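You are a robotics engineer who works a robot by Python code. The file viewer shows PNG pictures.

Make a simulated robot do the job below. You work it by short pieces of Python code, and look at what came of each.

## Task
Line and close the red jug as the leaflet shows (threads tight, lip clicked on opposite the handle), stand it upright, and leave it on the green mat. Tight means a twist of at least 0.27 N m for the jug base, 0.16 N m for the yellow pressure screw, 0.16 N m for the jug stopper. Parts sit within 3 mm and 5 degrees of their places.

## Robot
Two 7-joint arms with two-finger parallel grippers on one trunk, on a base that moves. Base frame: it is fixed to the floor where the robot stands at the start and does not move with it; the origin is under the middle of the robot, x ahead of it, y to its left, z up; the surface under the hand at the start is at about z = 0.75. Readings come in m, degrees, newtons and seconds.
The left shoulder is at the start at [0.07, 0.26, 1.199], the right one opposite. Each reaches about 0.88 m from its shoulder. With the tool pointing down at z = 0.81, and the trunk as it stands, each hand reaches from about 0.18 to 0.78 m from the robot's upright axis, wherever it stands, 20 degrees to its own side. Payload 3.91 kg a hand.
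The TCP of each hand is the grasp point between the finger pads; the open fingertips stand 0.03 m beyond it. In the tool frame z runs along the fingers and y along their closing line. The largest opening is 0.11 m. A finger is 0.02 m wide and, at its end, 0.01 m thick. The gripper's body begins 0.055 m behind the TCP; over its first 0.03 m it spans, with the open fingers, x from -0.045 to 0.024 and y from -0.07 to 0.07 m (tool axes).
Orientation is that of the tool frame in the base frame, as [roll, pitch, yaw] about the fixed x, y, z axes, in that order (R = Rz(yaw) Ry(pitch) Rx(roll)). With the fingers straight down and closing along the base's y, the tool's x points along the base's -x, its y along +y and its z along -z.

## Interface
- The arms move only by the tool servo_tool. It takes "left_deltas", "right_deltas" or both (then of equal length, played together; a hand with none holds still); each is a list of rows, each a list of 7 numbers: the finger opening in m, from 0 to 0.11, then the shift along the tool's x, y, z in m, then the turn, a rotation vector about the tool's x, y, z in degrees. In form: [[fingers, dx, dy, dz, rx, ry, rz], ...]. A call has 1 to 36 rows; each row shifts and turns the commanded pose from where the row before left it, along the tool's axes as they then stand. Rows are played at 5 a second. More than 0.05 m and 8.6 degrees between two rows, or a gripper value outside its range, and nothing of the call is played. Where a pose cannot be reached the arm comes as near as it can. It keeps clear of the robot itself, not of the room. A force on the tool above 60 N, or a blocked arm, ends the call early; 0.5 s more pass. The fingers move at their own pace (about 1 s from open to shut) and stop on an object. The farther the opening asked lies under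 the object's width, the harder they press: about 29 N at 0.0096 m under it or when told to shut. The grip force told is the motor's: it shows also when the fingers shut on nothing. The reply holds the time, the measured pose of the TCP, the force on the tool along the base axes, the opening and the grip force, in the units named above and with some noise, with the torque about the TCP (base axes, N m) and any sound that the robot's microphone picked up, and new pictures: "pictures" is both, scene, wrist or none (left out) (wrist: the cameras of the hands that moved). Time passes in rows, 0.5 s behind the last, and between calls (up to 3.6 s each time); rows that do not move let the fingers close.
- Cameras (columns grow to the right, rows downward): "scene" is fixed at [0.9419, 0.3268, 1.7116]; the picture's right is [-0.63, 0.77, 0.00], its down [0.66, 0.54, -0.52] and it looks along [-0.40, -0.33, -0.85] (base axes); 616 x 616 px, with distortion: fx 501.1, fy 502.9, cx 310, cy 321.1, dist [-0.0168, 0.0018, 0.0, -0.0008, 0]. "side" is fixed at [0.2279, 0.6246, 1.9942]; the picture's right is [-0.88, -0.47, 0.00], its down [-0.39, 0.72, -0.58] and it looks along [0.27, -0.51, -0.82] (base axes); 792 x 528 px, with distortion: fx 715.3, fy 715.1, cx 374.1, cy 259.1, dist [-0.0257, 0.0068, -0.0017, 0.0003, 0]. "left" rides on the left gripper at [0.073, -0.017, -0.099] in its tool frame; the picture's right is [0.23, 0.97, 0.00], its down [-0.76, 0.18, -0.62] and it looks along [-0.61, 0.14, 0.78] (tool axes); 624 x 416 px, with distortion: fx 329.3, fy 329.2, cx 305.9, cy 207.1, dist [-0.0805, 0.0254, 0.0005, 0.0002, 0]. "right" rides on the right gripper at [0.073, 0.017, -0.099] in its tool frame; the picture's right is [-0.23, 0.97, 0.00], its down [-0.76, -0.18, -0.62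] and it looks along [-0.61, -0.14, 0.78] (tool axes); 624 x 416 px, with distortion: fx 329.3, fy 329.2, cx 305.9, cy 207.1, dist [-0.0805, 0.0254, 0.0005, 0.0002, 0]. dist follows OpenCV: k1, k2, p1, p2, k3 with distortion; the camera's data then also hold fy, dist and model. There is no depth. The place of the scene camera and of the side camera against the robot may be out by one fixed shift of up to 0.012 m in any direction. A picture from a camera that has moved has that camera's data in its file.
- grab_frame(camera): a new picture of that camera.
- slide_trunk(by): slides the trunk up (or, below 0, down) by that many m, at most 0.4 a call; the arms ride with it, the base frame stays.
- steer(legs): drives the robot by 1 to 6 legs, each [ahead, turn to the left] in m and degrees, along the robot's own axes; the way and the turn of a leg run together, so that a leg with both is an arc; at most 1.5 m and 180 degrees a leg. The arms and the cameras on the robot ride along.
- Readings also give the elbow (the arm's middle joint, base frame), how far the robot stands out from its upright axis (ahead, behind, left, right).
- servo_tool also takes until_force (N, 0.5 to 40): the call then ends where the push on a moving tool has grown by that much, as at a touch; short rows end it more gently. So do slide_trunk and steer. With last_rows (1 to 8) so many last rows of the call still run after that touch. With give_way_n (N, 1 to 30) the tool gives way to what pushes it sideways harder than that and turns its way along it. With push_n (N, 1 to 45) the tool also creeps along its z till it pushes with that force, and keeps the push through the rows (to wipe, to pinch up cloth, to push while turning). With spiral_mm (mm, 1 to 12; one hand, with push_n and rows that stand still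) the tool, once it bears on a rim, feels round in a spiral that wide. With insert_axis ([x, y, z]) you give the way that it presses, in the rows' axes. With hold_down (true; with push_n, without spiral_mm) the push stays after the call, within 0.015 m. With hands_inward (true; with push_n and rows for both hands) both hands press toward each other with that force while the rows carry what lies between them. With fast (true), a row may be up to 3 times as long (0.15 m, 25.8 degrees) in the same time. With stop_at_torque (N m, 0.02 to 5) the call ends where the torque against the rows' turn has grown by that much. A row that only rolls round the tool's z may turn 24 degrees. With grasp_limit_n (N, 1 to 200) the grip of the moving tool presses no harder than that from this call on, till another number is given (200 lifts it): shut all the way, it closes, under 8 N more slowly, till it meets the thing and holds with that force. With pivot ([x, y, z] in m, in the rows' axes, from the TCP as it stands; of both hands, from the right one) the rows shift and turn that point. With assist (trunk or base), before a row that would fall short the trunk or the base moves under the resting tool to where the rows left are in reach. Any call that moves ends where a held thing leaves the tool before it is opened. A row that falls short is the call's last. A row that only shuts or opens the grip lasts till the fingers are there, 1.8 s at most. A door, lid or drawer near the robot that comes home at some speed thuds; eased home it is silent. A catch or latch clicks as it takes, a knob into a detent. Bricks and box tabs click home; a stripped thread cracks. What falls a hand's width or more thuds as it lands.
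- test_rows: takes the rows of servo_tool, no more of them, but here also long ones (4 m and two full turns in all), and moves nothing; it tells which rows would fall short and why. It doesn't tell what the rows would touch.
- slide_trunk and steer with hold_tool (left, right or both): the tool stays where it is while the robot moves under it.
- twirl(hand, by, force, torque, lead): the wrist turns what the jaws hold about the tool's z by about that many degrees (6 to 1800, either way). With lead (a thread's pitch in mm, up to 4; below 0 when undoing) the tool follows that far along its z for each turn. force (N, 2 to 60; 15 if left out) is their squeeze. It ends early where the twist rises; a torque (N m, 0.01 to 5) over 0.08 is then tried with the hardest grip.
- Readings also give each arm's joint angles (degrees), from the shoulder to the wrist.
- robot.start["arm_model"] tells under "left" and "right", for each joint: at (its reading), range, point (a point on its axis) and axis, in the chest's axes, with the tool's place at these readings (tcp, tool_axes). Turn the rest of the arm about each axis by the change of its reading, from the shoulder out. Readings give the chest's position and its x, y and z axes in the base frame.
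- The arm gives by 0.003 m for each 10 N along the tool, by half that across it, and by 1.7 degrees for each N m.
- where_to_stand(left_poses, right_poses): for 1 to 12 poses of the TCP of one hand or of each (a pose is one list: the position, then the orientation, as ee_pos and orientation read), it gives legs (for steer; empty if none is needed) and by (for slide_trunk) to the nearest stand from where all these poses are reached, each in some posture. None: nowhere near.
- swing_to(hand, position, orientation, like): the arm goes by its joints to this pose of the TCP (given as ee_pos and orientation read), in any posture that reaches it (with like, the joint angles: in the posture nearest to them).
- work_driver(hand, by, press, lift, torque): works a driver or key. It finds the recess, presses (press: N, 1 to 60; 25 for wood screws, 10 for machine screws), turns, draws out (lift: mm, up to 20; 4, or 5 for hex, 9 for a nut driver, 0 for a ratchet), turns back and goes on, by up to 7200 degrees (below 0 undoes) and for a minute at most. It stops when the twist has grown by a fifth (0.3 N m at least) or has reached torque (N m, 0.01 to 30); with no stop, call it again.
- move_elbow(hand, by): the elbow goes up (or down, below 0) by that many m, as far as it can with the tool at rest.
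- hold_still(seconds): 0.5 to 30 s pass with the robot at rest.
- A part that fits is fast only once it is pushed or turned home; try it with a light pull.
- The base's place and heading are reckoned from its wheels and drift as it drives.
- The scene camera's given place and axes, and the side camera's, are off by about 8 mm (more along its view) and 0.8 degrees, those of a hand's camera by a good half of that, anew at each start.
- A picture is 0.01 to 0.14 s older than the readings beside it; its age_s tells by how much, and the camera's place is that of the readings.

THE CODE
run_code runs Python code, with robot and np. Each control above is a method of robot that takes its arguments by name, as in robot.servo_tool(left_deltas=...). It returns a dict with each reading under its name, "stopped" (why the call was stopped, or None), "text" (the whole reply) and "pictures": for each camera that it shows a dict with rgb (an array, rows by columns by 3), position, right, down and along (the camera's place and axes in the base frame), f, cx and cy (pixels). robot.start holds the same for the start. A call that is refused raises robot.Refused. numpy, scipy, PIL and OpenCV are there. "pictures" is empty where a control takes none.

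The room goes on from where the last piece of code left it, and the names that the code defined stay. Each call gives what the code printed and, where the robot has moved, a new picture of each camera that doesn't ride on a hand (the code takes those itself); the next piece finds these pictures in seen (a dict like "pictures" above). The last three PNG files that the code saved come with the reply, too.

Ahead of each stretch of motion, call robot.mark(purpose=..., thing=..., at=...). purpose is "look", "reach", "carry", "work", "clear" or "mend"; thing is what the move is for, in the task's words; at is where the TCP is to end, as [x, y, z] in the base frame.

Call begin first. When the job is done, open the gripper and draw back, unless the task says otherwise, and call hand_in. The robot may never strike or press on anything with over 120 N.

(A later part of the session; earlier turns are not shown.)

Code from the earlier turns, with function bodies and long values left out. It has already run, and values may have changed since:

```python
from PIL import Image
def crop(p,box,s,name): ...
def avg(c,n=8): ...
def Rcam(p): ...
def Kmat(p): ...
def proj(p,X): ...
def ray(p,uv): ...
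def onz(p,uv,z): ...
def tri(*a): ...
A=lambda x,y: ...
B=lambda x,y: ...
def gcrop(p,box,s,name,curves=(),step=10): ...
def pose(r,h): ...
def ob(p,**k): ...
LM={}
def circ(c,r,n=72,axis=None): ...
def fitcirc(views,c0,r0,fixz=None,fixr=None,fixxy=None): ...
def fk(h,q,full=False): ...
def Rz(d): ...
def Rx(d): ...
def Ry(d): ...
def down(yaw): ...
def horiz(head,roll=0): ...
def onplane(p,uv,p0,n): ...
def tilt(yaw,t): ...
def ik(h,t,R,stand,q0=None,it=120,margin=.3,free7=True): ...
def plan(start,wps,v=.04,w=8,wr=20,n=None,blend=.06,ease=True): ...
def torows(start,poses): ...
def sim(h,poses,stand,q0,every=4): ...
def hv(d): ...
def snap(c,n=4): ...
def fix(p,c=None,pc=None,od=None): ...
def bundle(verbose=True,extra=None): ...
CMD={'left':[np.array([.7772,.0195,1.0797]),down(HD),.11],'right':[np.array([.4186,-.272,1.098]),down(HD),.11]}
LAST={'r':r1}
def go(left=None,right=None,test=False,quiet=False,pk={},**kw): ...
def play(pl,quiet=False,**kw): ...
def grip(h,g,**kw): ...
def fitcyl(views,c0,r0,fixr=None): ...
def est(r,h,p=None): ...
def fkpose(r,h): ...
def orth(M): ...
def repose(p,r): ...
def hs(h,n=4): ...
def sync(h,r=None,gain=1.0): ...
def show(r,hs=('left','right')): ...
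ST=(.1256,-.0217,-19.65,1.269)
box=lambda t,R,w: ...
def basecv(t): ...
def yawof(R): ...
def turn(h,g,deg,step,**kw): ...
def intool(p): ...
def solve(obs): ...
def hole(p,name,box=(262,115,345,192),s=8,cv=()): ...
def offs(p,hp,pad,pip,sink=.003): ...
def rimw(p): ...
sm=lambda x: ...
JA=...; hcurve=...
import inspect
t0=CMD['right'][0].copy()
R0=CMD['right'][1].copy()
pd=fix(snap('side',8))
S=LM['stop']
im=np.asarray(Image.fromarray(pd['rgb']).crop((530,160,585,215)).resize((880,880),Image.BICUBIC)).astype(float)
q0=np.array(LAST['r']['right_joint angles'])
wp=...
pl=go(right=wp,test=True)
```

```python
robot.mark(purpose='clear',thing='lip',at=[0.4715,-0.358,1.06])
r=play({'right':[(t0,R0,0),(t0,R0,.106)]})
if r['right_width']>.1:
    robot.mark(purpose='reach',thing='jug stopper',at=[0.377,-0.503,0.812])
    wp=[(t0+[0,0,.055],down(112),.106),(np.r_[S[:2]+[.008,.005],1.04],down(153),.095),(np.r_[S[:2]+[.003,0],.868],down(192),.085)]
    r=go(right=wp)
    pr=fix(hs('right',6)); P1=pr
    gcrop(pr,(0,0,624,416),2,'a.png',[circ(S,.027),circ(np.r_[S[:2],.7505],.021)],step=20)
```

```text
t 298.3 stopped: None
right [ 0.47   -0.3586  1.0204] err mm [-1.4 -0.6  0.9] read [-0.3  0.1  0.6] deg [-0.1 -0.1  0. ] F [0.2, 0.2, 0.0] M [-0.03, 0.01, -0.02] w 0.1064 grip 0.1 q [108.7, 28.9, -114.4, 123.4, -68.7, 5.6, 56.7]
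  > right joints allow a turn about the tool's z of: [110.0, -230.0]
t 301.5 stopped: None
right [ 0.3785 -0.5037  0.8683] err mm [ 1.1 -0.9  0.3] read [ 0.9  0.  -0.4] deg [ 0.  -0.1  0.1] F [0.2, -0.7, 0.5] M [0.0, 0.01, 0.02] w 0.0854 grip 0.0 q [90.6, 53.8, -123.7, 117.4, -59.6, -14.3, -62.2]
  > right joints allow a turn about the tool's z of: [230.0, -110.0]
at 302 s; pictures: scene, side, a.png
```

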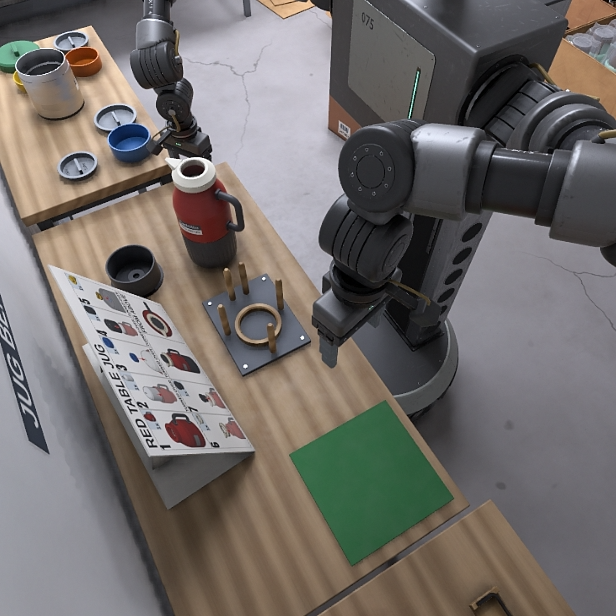

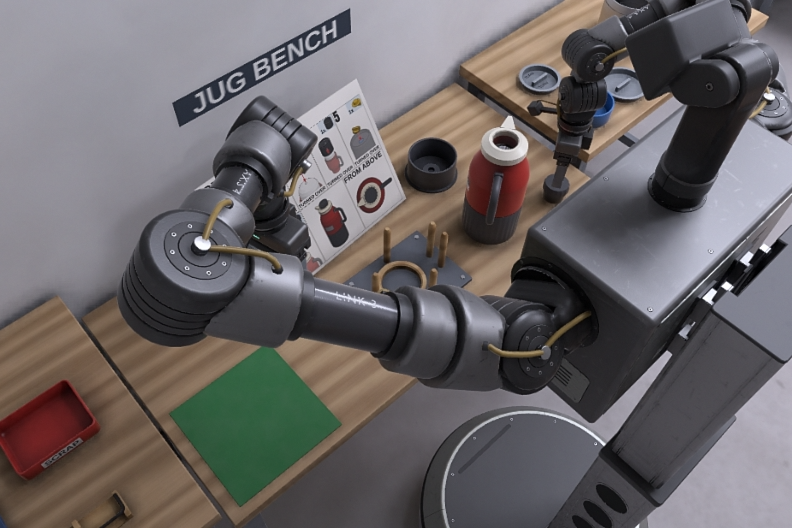

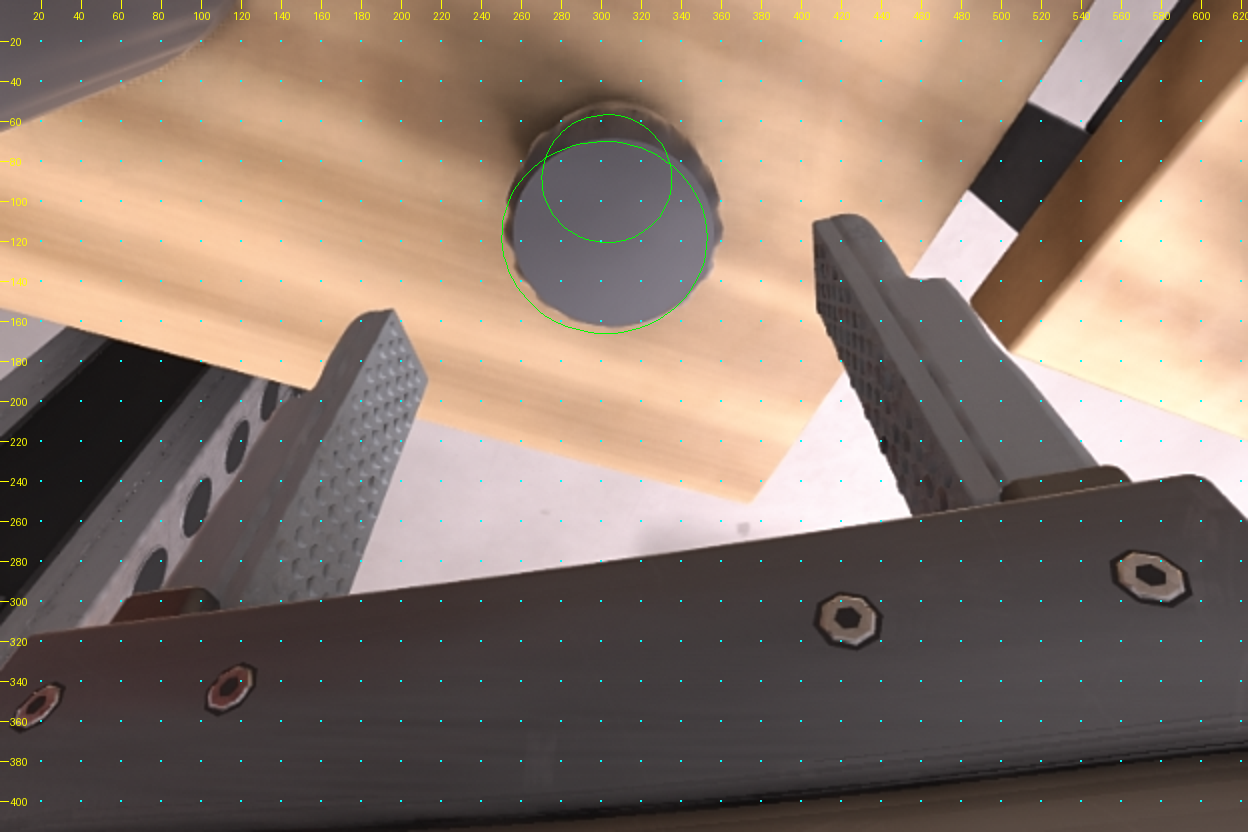

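```python
p2=dict(pr); p2['rgb']=np.clip(pr['rgb'].astype(float)*1.7,0,255).astype('uint8')
gcrop(p2,(240,40,375,175),8,'a.png',[],step=10)
pd=fix(snap('side',8)); ps=fix(snap('scene',8))
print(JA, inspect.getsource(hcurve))
gcrop(pd,(455,105,545,250),7,'b.png',[],step=10)
gcrop(ps,(160,145,255,275),8,'c.png',[],step=10)
```

```text
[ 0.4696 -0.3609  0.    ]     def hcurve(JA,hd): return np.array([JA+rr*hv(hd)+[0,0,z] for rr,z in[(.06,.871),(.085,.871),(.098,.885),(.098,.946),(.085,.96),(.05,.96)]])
at 302 s; pictures: a.png, b.png, c.png
```

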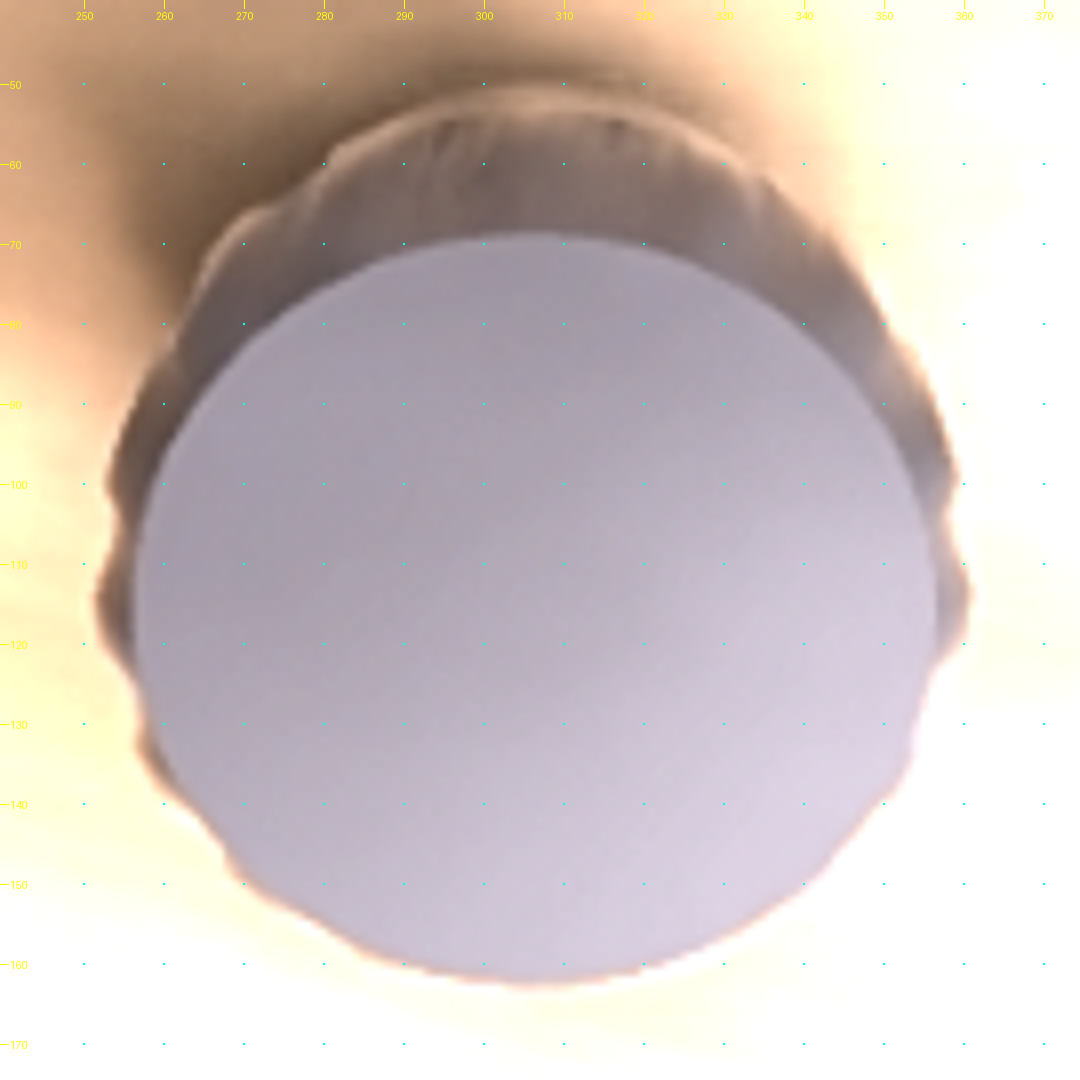

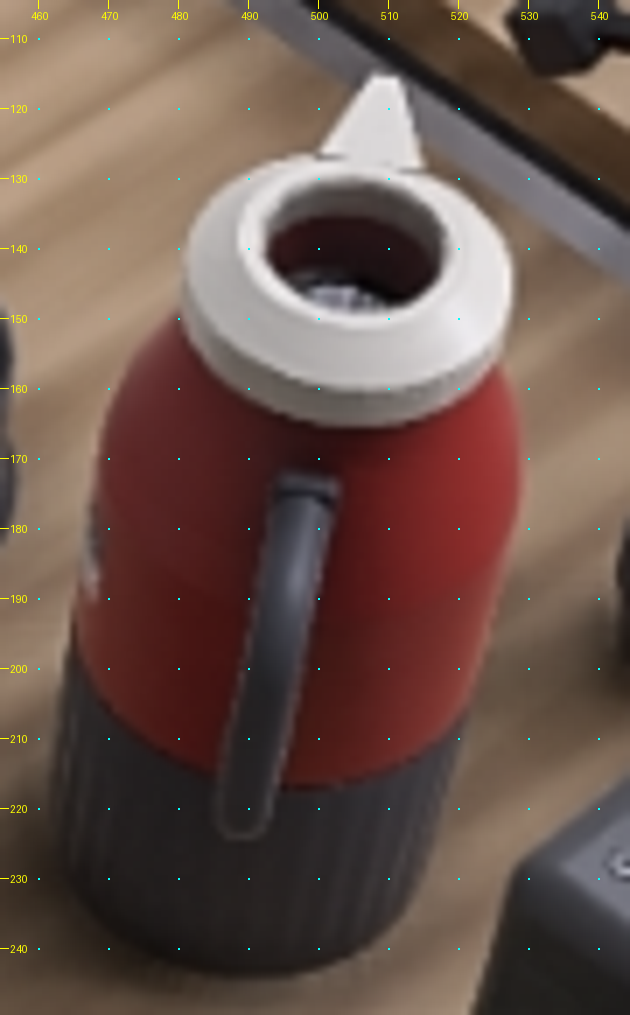

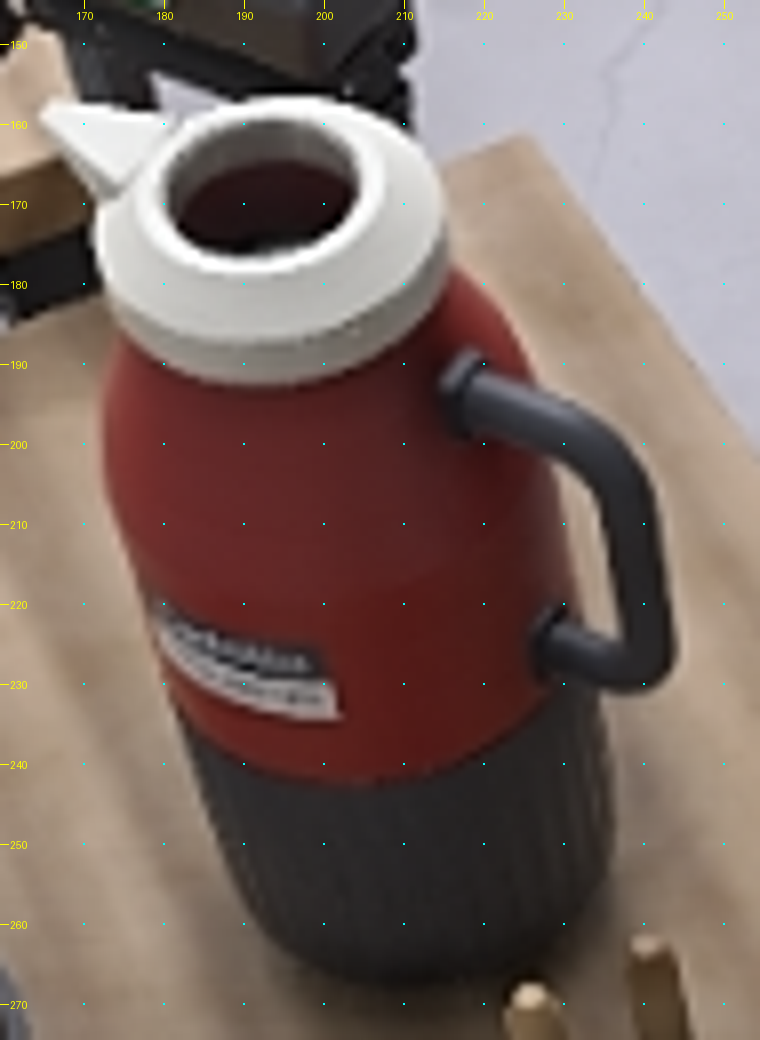

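```python
def U(box,s,pts): return np.array([[box[0]+x/s-.5,box[1]+y/s-.5] for x,y in pts])
uv=U((240,40),8,[(535,232),(400,252),(280,316),(180,420),(136,600),(670,252),(790,315),(890,425),(937,600),(535,980),(400,957),(670,957)])
c,e=fitcirc([(P1,uv)],S,.026,fixz=.7995); print('top',c,e)
uvs=U((530,160),16,[(245,345),(300,258),(415,228),(540,265),(618,390),(570,470),(460,498),(330,455)])
c2,e=fitcirc([(P1,uv),(pd,uvs)],S,.026); print('two views',c2,e)
uvb=U((240,40),8,[(535,108),(400,130),(250,215),(110,480),(955,480),(680,135),(830,240)])
for z in (.775,.778,.781,.784):
    print(z,fitcirc([(P1,uvb)],S,.028,fixz=z))
# lip
h1=U((455,105),7,[(265,240),(290,198),(350,180),(420,205),(446,255),(415,302),(355,314),(290,290)])
h2=U((160,145),8,[(163,200),(195,145),(270,119),(340,138),(361,180),(325,232),(255,256),(190,243)])
cl,e=fitcirc([(pd,h1),(ps,h2)],np.r_[JA[:2],1.011],.025); print('lip hole',cl,e)
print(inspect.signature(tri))
sp1=U((455,105),7,[(386,76)])[0]; sp2=U((160,145),8,[(46,110)])[0]
for p,u in((pd,sp1),(ps,sp2)):
    X=np.ravel(onz(p,[u],cl[2]+.001)); d=X-cl[:3]; print(X,np.hypot(*d[:2]),np.degrees(np.arctan2(d[1],d[0])))
JC=np.r_[cl[:2],0]
gcrop(pd,(455,105,545,250),7,'b.png',[hcurve(JC,104.7),circ(cl[:3],cl[3]),np.array([cl[:3],cl[:3]+.07*hv(104.7+180)])],step=10)
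gcrop(ps,(160,145,255,275),8,'c.png',[hcurve(JC,104.7),circ(cl[:3],cl[3]),np.array([cl[:3],cl[:3]+.07*hv(104.7+180)])],step=10)
```

```text
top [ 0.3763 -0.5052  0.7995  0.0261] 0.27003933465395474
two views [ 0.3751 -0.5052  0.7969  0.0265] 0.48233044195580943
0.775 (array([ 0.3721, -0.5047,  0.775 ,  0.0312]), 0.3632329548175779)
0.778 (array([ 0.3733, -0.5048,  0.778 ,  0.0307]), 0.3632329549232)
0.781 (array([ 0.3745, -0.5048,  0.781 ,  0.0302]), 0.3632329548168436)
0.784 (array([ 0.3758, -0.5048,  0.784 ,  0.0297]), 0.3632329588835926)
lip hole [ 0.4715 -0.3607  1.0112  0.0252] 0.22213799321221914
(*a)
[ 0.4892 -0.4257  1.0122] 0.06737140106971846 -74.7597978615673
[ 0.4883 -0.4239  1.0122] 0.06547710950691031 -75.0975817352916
at 302 s; pictures: b.png, c.png
```

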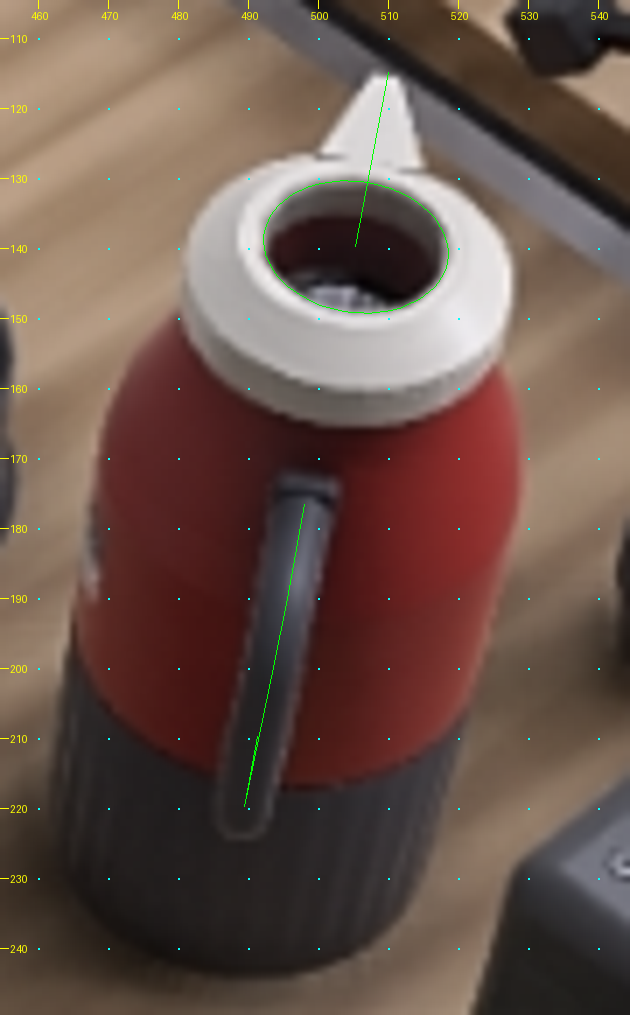

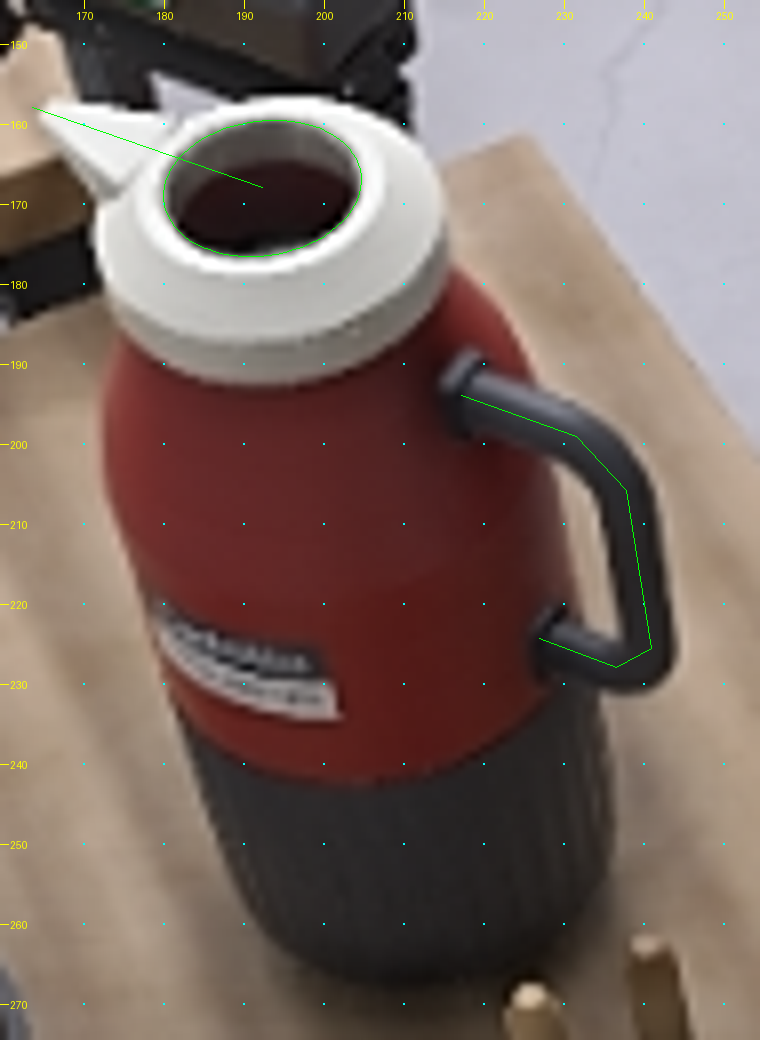

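```python
sync('right')
robot.mark(purpose='reach',thing='jug stopper',at=[0.3758,-0.5052,0.8135])
r=go(right=[([.3758,-.5052,.8135],down(204),.074)],pk=dict(v=.025,w=8))
P2=fix(hs('right',6))
p2=dict(P2); p2['rgb']=np.clip(P2['rgb'].astype(float)*1.5,0,255).astype('uint8')
gcrop(p2,(180,60,440,280),5,'a.png',[circ(c[:3],c[3])],step=10)
```

```text
t 302.9 stopped: None
right [ 0.3754 -0.5062  0.8128] err mm [-0.4 -1.  -0.7] read [ 2.1  0.  -2.3] deg [ 0.1 -0.3 -0.2] F [0.7, 0.4, 0.9] M [-0.02, -0.02, 0.0] w 0.0747 grip 0.1 q [82.9, 52.1, -124.9, 110.7, -52.3, -17.5, -79.5]
  > right joints allow a turn about the tool's z of: [250.0, -90.0]
at 303 s; pictures: scene, side, a.png
```

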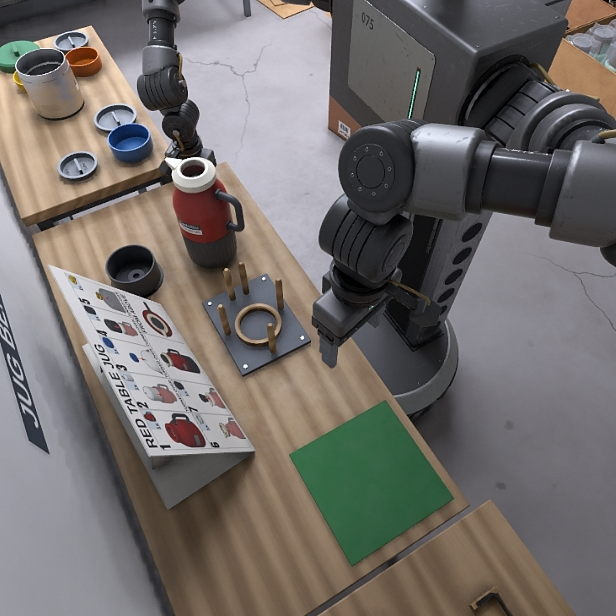

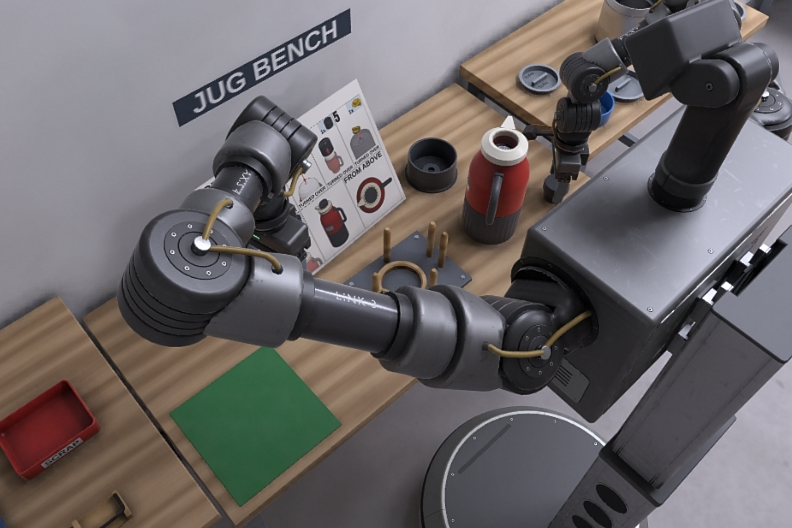

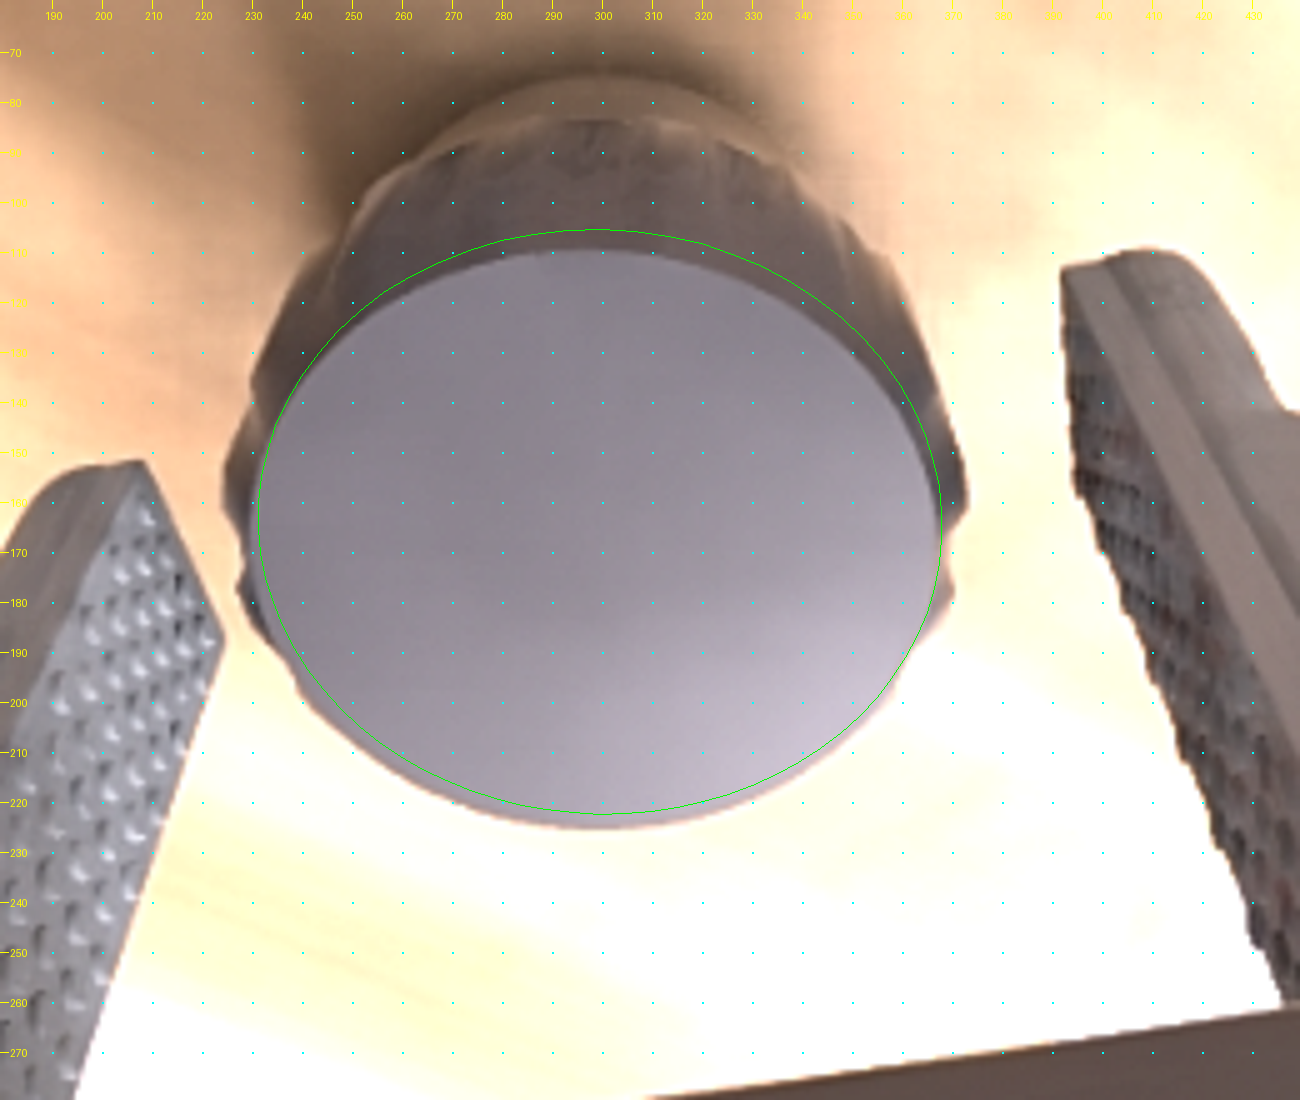

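```python
uv2=U((180,60),5,[(590,249),(450,273),(330,355),(262,460),(251,540),(730,272),(850,345),(925,460),(937,535),(600,826),(460,800),(740,800)])
tt,RR=fkpose(LAST['r'],'right')
for z in (.797,.7995,.801):
    cc,e=fitcirc([(P2,uv2)],S,.026,fixz=z); c1,_=fitcirc([(P1,uv)],S,.026,fixz=z); print(z,cc,round(e,2),'tool',(RR.T@(cc[:3]-tt)*1000).round(1),'hover',c1)
# fingertip corners
tips=U((180,60),5,[(146,461),(224,636),(1061,268),(1074,485)])
for z in (.03,.029):
    X=onz(P2,tips,tt[2]-z); print((RR.T@(X-tt).T*1000).T.round(1))
uvp=U((180,60),5,[(600,76),(520,90),(450,128),(680,88),(750,125)])
print(fitcirc([(P2,uvp)],S,.022,fixz=.7505,fixr=.022))
uvb=U((180,60),5,[(600,120),(470,145),(365,190),(680,126),(790,170),(885,260),(305,262)])
for z in (.778,.781,.784): print(z,fitcirc([(P2,uvb)],S,.028,fixz=z))
```

```text
0.797 [ 0.3733 -0.5053  0.797   0.0269] 0.37 tool [-1.6 -1.7 15.8] hover [ 0.3752 -0.5052  0.797   0.0265]
0.7995 [ 0.3749 -0.5051  0.7995  0.0262] 0.37 tool [-0.  -1.2 13.3] hover [ 0.3763 -0.5052  0.7995  0.0261]
0.801 [ 0.3759 -0.505   0.801   0.0259] 0.37 tool [ 0.9 -1.  11.8] hover [ 0.3769 -0.5052  0.801   0.0259]
[[  9.1 -39.1  30.1]
 [ -9.6 -39.3  30. ]
 [  9.2  38.5  30. ]
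 [-10.8  38.2  29.9]]
[[  9.6 -38.6  29.1]
 [ -9.  -38.8  29. ]
 [  9.7  38.3  29. ]
 [-10.2  38.   28.9]]
(array([ 0.3762, -0.5045,  0.7505,  0.022 ]), 0.3575275250614729)
0.778 (array([ 0.3724, -0.5053,  0.778 ,  0.0305]), 0.6016700216987569)
0.781 (array([ 0.3741, -0.5051,  0.781 ,  0.0298]), 0.6016700214781908)
0.784 (array([ 0.3757, -0.5048,  0.784 ,  0.0291]), 0.6016700215158897)
at 303 s; pictures: none, as the robot has not moved
```

```python
r=play({'right':[(CMD['right'][0]+CMD['right'][1]@np.array([.0005,-.0007,0])+[0,0,.001],CMD['right'][1],0)]})
P3=fix(hs('right',6)); TG=fkpose(r,'right')[0]
p2=dict(P3); p2['rgb']=np.clip(P3['rgb'].astype(float)*1.5,0,255).astype('uint8')
gcrop(p2,(180,60,440,280),5,'a.png',[circ(TG-[0,0,.0135],.0261)],step=10)
JM=np.array([.4718,-.359,0])
wp=[([.376,-.503,1.03],down(264),0),([.40,-.467,1.105],down(286),0),(JM+[0,0,1.105],down(318),0),(JM+[0,0,1.085],down(324),0)]
pl=go(right=wp,test=True)
sim('right',pl['right'],ST,np.array(r['right_joint angles']),every=1)
```

```text
t 303.9 stopped: None
right [ 0.3762 -0.5057  0.8145] err mm [ 0.2 -1.3 -0. ] read [ 1.  -0.9  0.2] deg [ 0.1 -0.3 -0.2] F [0.5, 0.3, 0.8] M [-0.05, 0.01, 0.0] w 0.0557 grip 28.9 q [83.1, 52.0, -124.8, 110.9, -52.6, -17.5, -79.2]
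  > right joints allow a turn about the tool's z of: [250.0, -90.0]
17 rows every row is in reach
0 [ 0.376 -0.504  0.822] 0.0 [  84.   52. -125.  112.  -54.  -17.  -80.] elbow [ 0.24 -0.64  1.23] j5 [ 0.39 -0.52  1.09]
1 [ 0.376 -0.504  0.843] 0.0 [  88.   53. -125.  115.  -56.  -16.  -84.] elbow [ 0.24 -0.64  1.24] j5 [ 0.39 -0.52  1.11]
2 [ 0.376 -0.504  0.872] 0.0 [  92.   54. -125.  118.  -59.  -14.  -90.] elbow [ 0.24 -0.65  1.26] j5 [ 0.39 -0.52  1.14]
3 [ 0.376 -0.504  0.901] 0.0 [  96.   55. -125.  121.  -62.  -12.  -95.] elbow [ 0.23 -0.65  1.28] j5 [ 0.39 -0.52  1.17]
4 [ 0.376 -0.504  0.929] 0.0 [ 101.   56. -124.  124.  -65.   -9. -101.] elbow [ 0.22 -0.65  1.3 ] j5 [ 0.38 -0.51  1.2 ]
5 [ 0.376 -0.503  0.958] 0.0 [ 105.   56. -124.  126.  -68.   -5. -107.] elbow [ 0.22 -0.65  1.31] j5 [ 0.38 -0.51  1.23]
6 [ 0.376 -0.503  0.987] 0.0 [ 110.   57. -123.  128.  -71.   -1. -113.] elbow [ 0.21 -0.65  1.33] j5 [ 0.38 -0.5   1.25]
7 [ 0.377 -0.501  1.015] 0.0 [ 114.   57. -121.  130.  -73.    3. -120.] elbow [ 0.21 -0.65  1.35] j5 [ 0.37 -0.5   1.28]
8 [ 0.382 -0.494  1.043] 0.0 [ 118.   56. -120.  131.  -75.    7. -126.] elbow [ 0.21 -0.64  1.36] j5 [ 0.37 -0.49  1.31]
9 [ 0.39  -0.483  1.07 ] 0.0 [ 121.   53. -118.  131.  -76.   12. -131.] elbow [ 0.21 -0.64  1.38] j5 [ 0.38 -0.47  1.34]
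10 [ 0.4   -0.467  1.091] 0.0 [ 123.   50. -116.  131.  -77.   15. -136.] elbow [ 0.23 -0.62  1.4 ] j5 [ 0.38 -0.46  1.36]
11 [ 0.414 -0.445  1.102] 0.0 [ 123.   46. -115.  131.  -76.   17. -140.] elbow [ 0.25 -0.61  1.41] j5 [ 0.39 -0.43  1.37]
12 [ 0.431 -0.42   1.105] 0.0 [ 122.   41. -113.  129.  -74.   18. -144.] elbow [ 0.27 -0.59  1.42] j5 [ 0.41 -0.41  1.37]
13 [ 0.449 -0.394  1.104] 0.0 [ 121.   36. -112.  128.  -73.   18. -149.] elbow [ 0.3  -0.57  1.42] j5 [ 0.43 -0.39  1.37]
14 [ 0.463 -0.372  1.099] 0.0 [ 119.   32. -111.  126.  -72.   17. -154.] elbow [ 0.32 -0.56  1.42] j5 [ 0.44 -0.37  1.36]
15 [ 0.47  -0.362  1.089] 0.0 [ 118.   30. -112.  125.  -71.   16. -159.] elbow [ 0.34 -0.55  1.42] j5 [ 0.45 -0.36  1.35]
16 [ 0.472 -0.359  1.085] 0.0 [ 117.   30. -112.  124.  -71.   15. -161.] elbow [ 0.34 -0.55  1.42] j5 [ 0.45 -0.35  1.35]
at 304 s; pictures: scene, side, a.png
```

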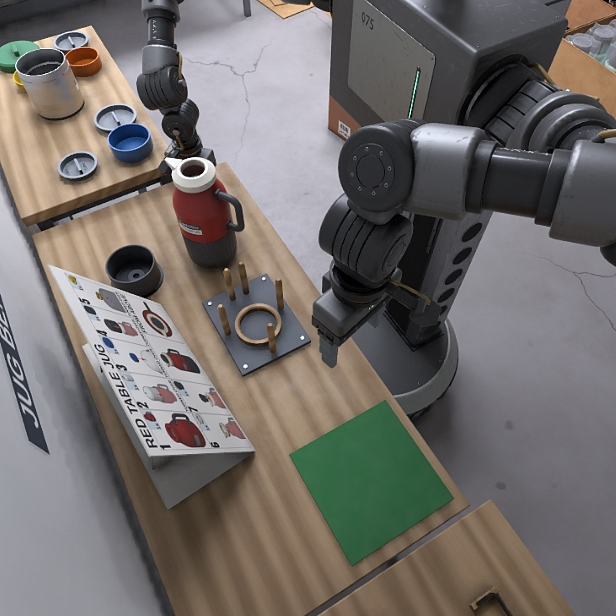

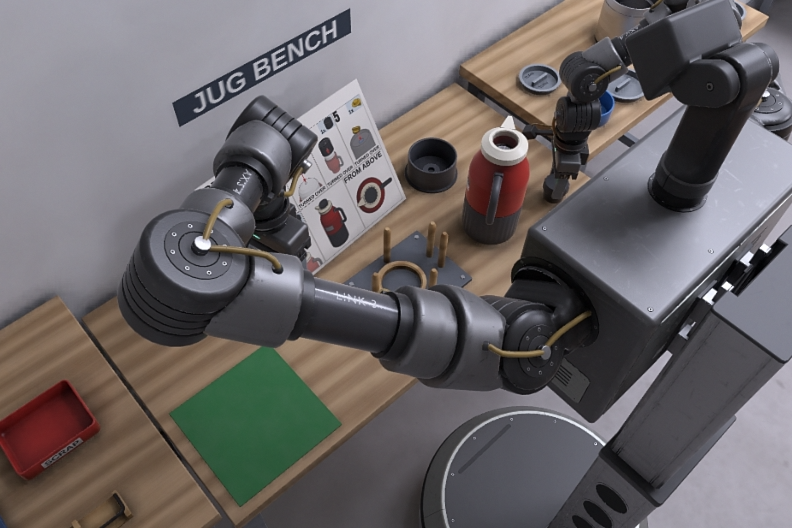

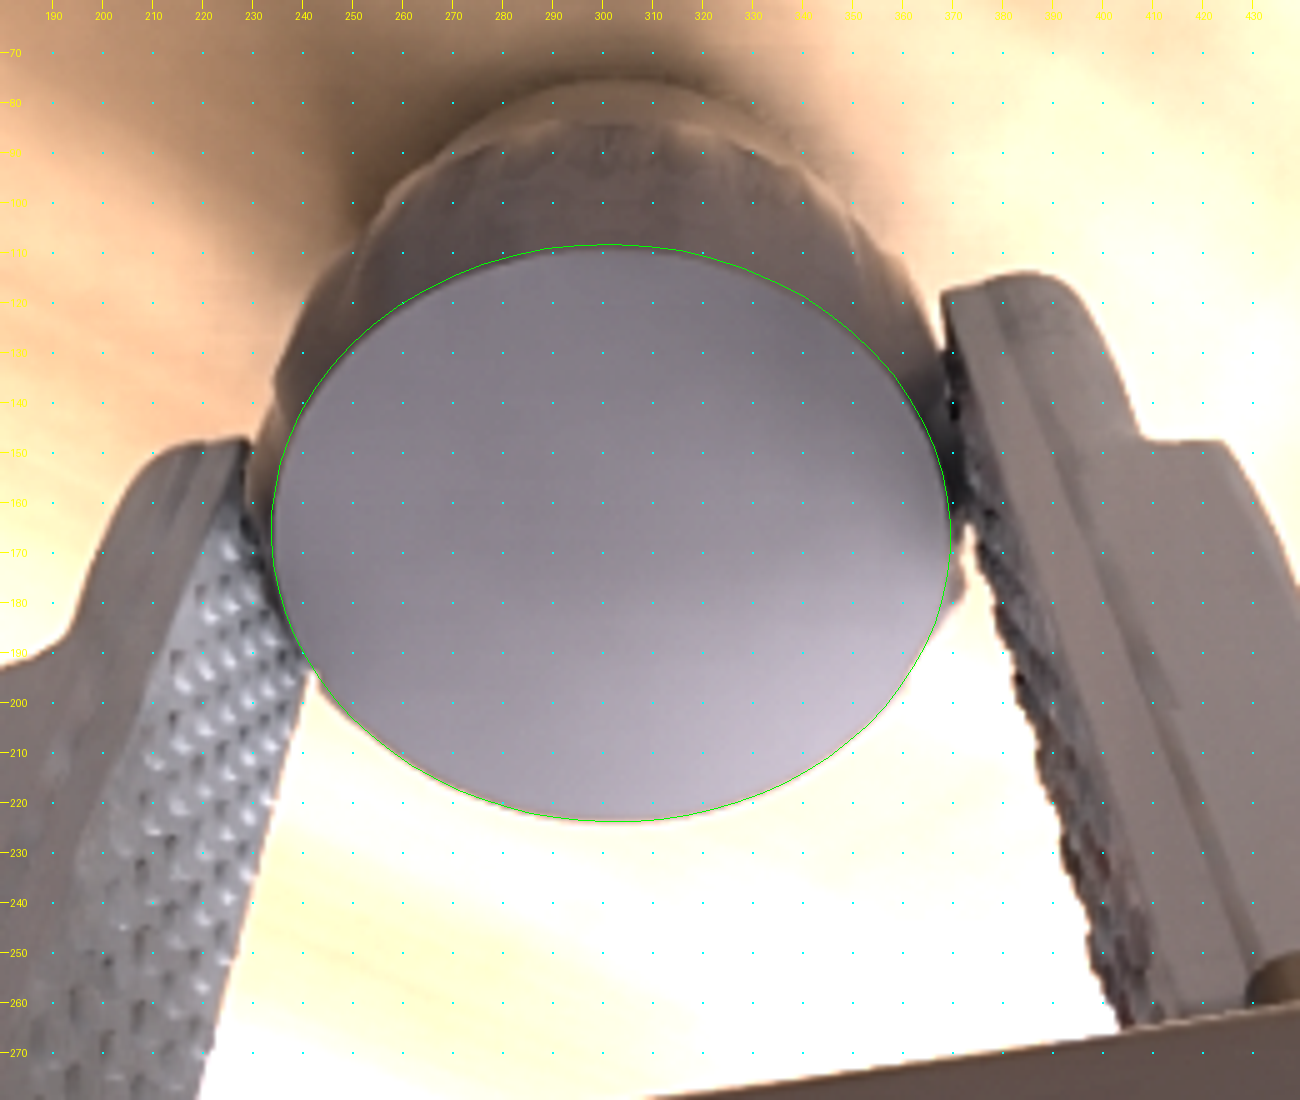

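```python
robot.mark(purpose='carry',thing='jug stopper',at=[0.4718,-0.359,1.05])
r=go(right=wp)
P4=fix(hs('right',6)); tt,RR=fkpose(r,'right')
gcrop(P4,(160,0,460,260),4,'a.png',[circ(np.r_[tt[:2],1.0112],.0252),circ(tt-[0,0,.0135],.0261)],step=10)
pd=fix(snap('side',8)); ps=fix(snap('scene',8))
gcrop(pd,(465,85,545,175),10,'b.png',[circ(cl[:3],cl[3]),circ(np.r_[cl[:2],tt[2]-.064],.022),circ(np.r_[cl[:2],tt[2]-.0135],.0261)],step=10)
gcrop(ps,(150,115,235,200),10,'c.png',[circ(cl[:3],cl[3]),circ(np.r_[cl[:2],tt[2]-.064],.022),circ(np.r_[cl[:2],tt[2]-.0135],.0261)],step=10)
```

```text
t 307.7 stopped: None
right [ 0.4718 -0.3574  1.0842] err mm [ 0.   1.6 -0.8] read [-0.9 -0.3 -0.1] deg [-0.  -0.1 -0.2] F [0.1, 0.2, -1.0] M [-0.01, 0.0, 0.01] w 0.0557 grip 28.8 q [120.2, 28.6, -116.4, 124.8, -66.1, 15.4, -160.2]
  > right joints allow a turn about the tool's z of: [330.0, -10.0]
at 308 s; pictures: scene, side, a.png, b.png, c.png
```

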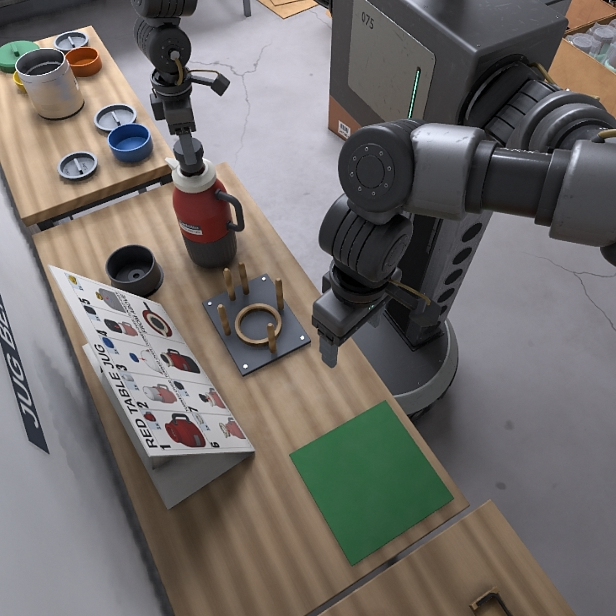

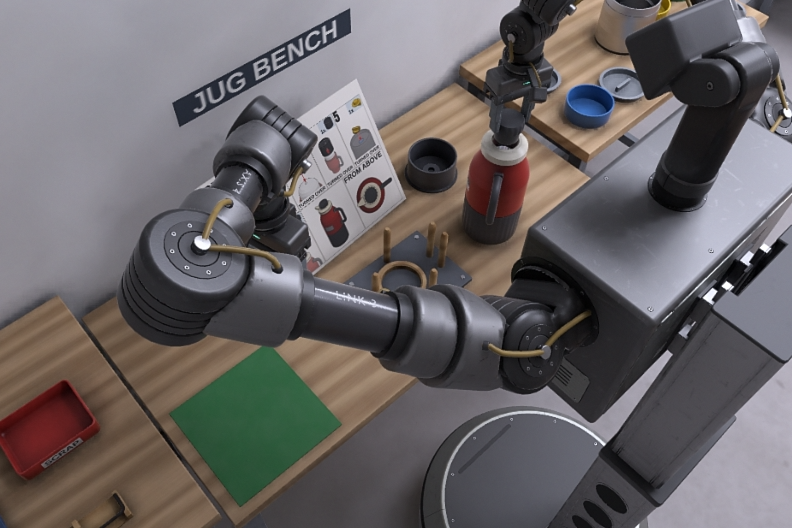

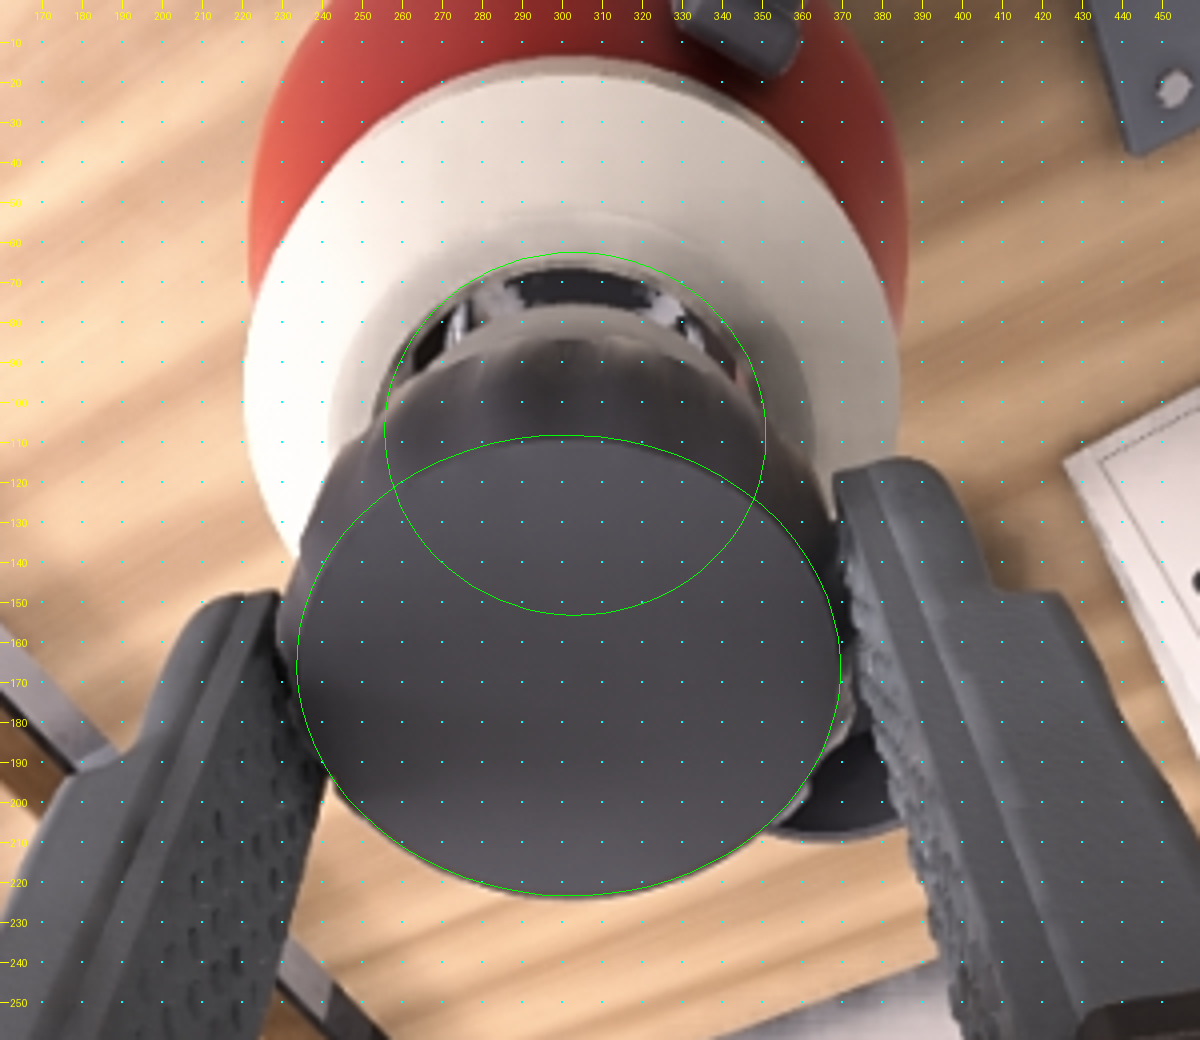

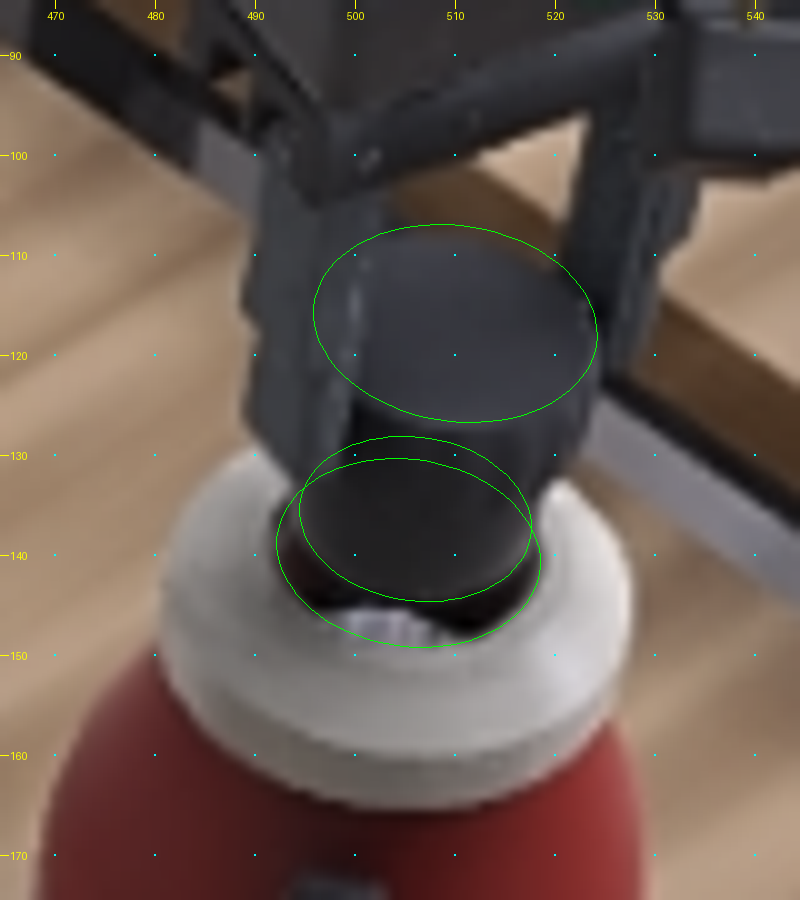

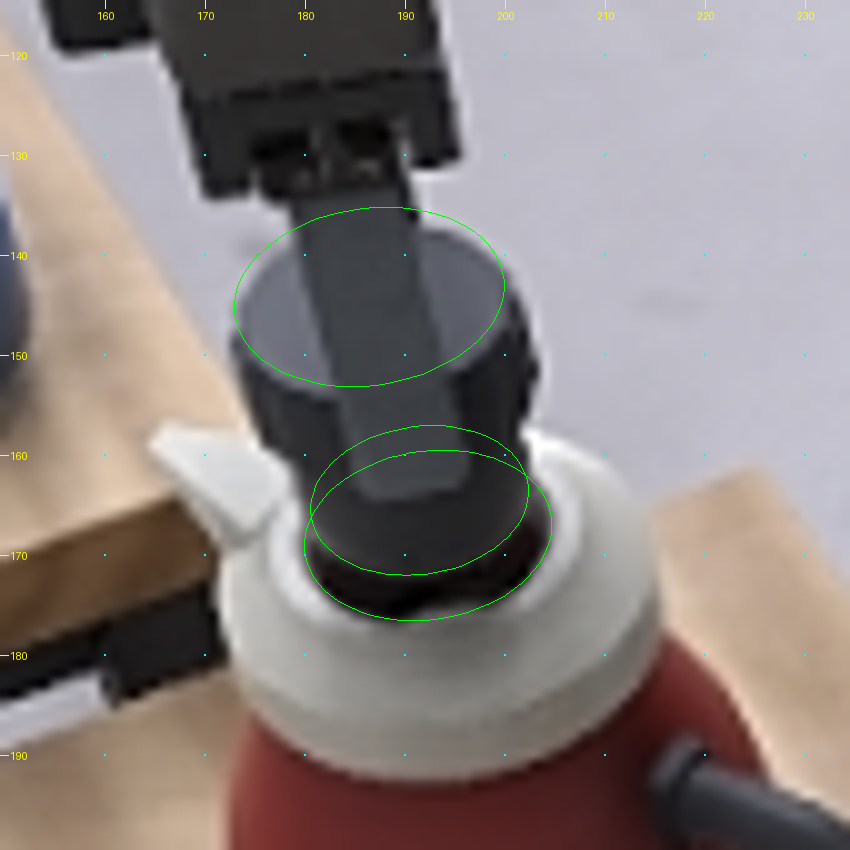

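```python
sync('right')
JM=np.array([.4719,-.3586,0])
robot.mark(purpose='carry',thing='jug stopper',at=[0.4719,-0.3586,1.048])
zs=np.arange(1.080,1.0379,-.003)
r=play({'right':[(JM+[0,0,z],down(324),0) for z in zs]},until_force=3)
P5=fix(hs('right',6)); tt,RR=fkpose(r,'right')
gcrop(P5,(160,0,460,260),4,'a.png',[circ(np.r_[tt[:2],1.0112],.0252),circ(np.r_[tt[:2],.997],.0455),circ(tt-[0,0,.0135],.0261)],step=10)
```

```text
t 310.5 stopped: stopped in row 12 (right hand): the force on the tool changed by as much as was asked; the commanded pose now lies on the row's line, as far along as the tool got
right [ 0.4714 -0.3605  1.0549] err mm [-0.5 -1.9 16.9] read [-0.4 -1.6 16.6] deg [-0.  -0.1  0.2] F [-1.2, -1.3, 0.6] M [0.06, 0.05, -0.01] w 0.0557 grip 28.4 q [116.8, 28.1, -118.8, 124.4, -64.3, 10.9, -161.1]
  > right joints allow a turn about the tool's z of: [330.0, -10.0]
  > stopped in row 12 (right hand): the force on the tool changed by as much as was asked; the commanded pose now lies on the row's line, as far along as the tool got
at 311 s; pictures: scene, side, a.png
```

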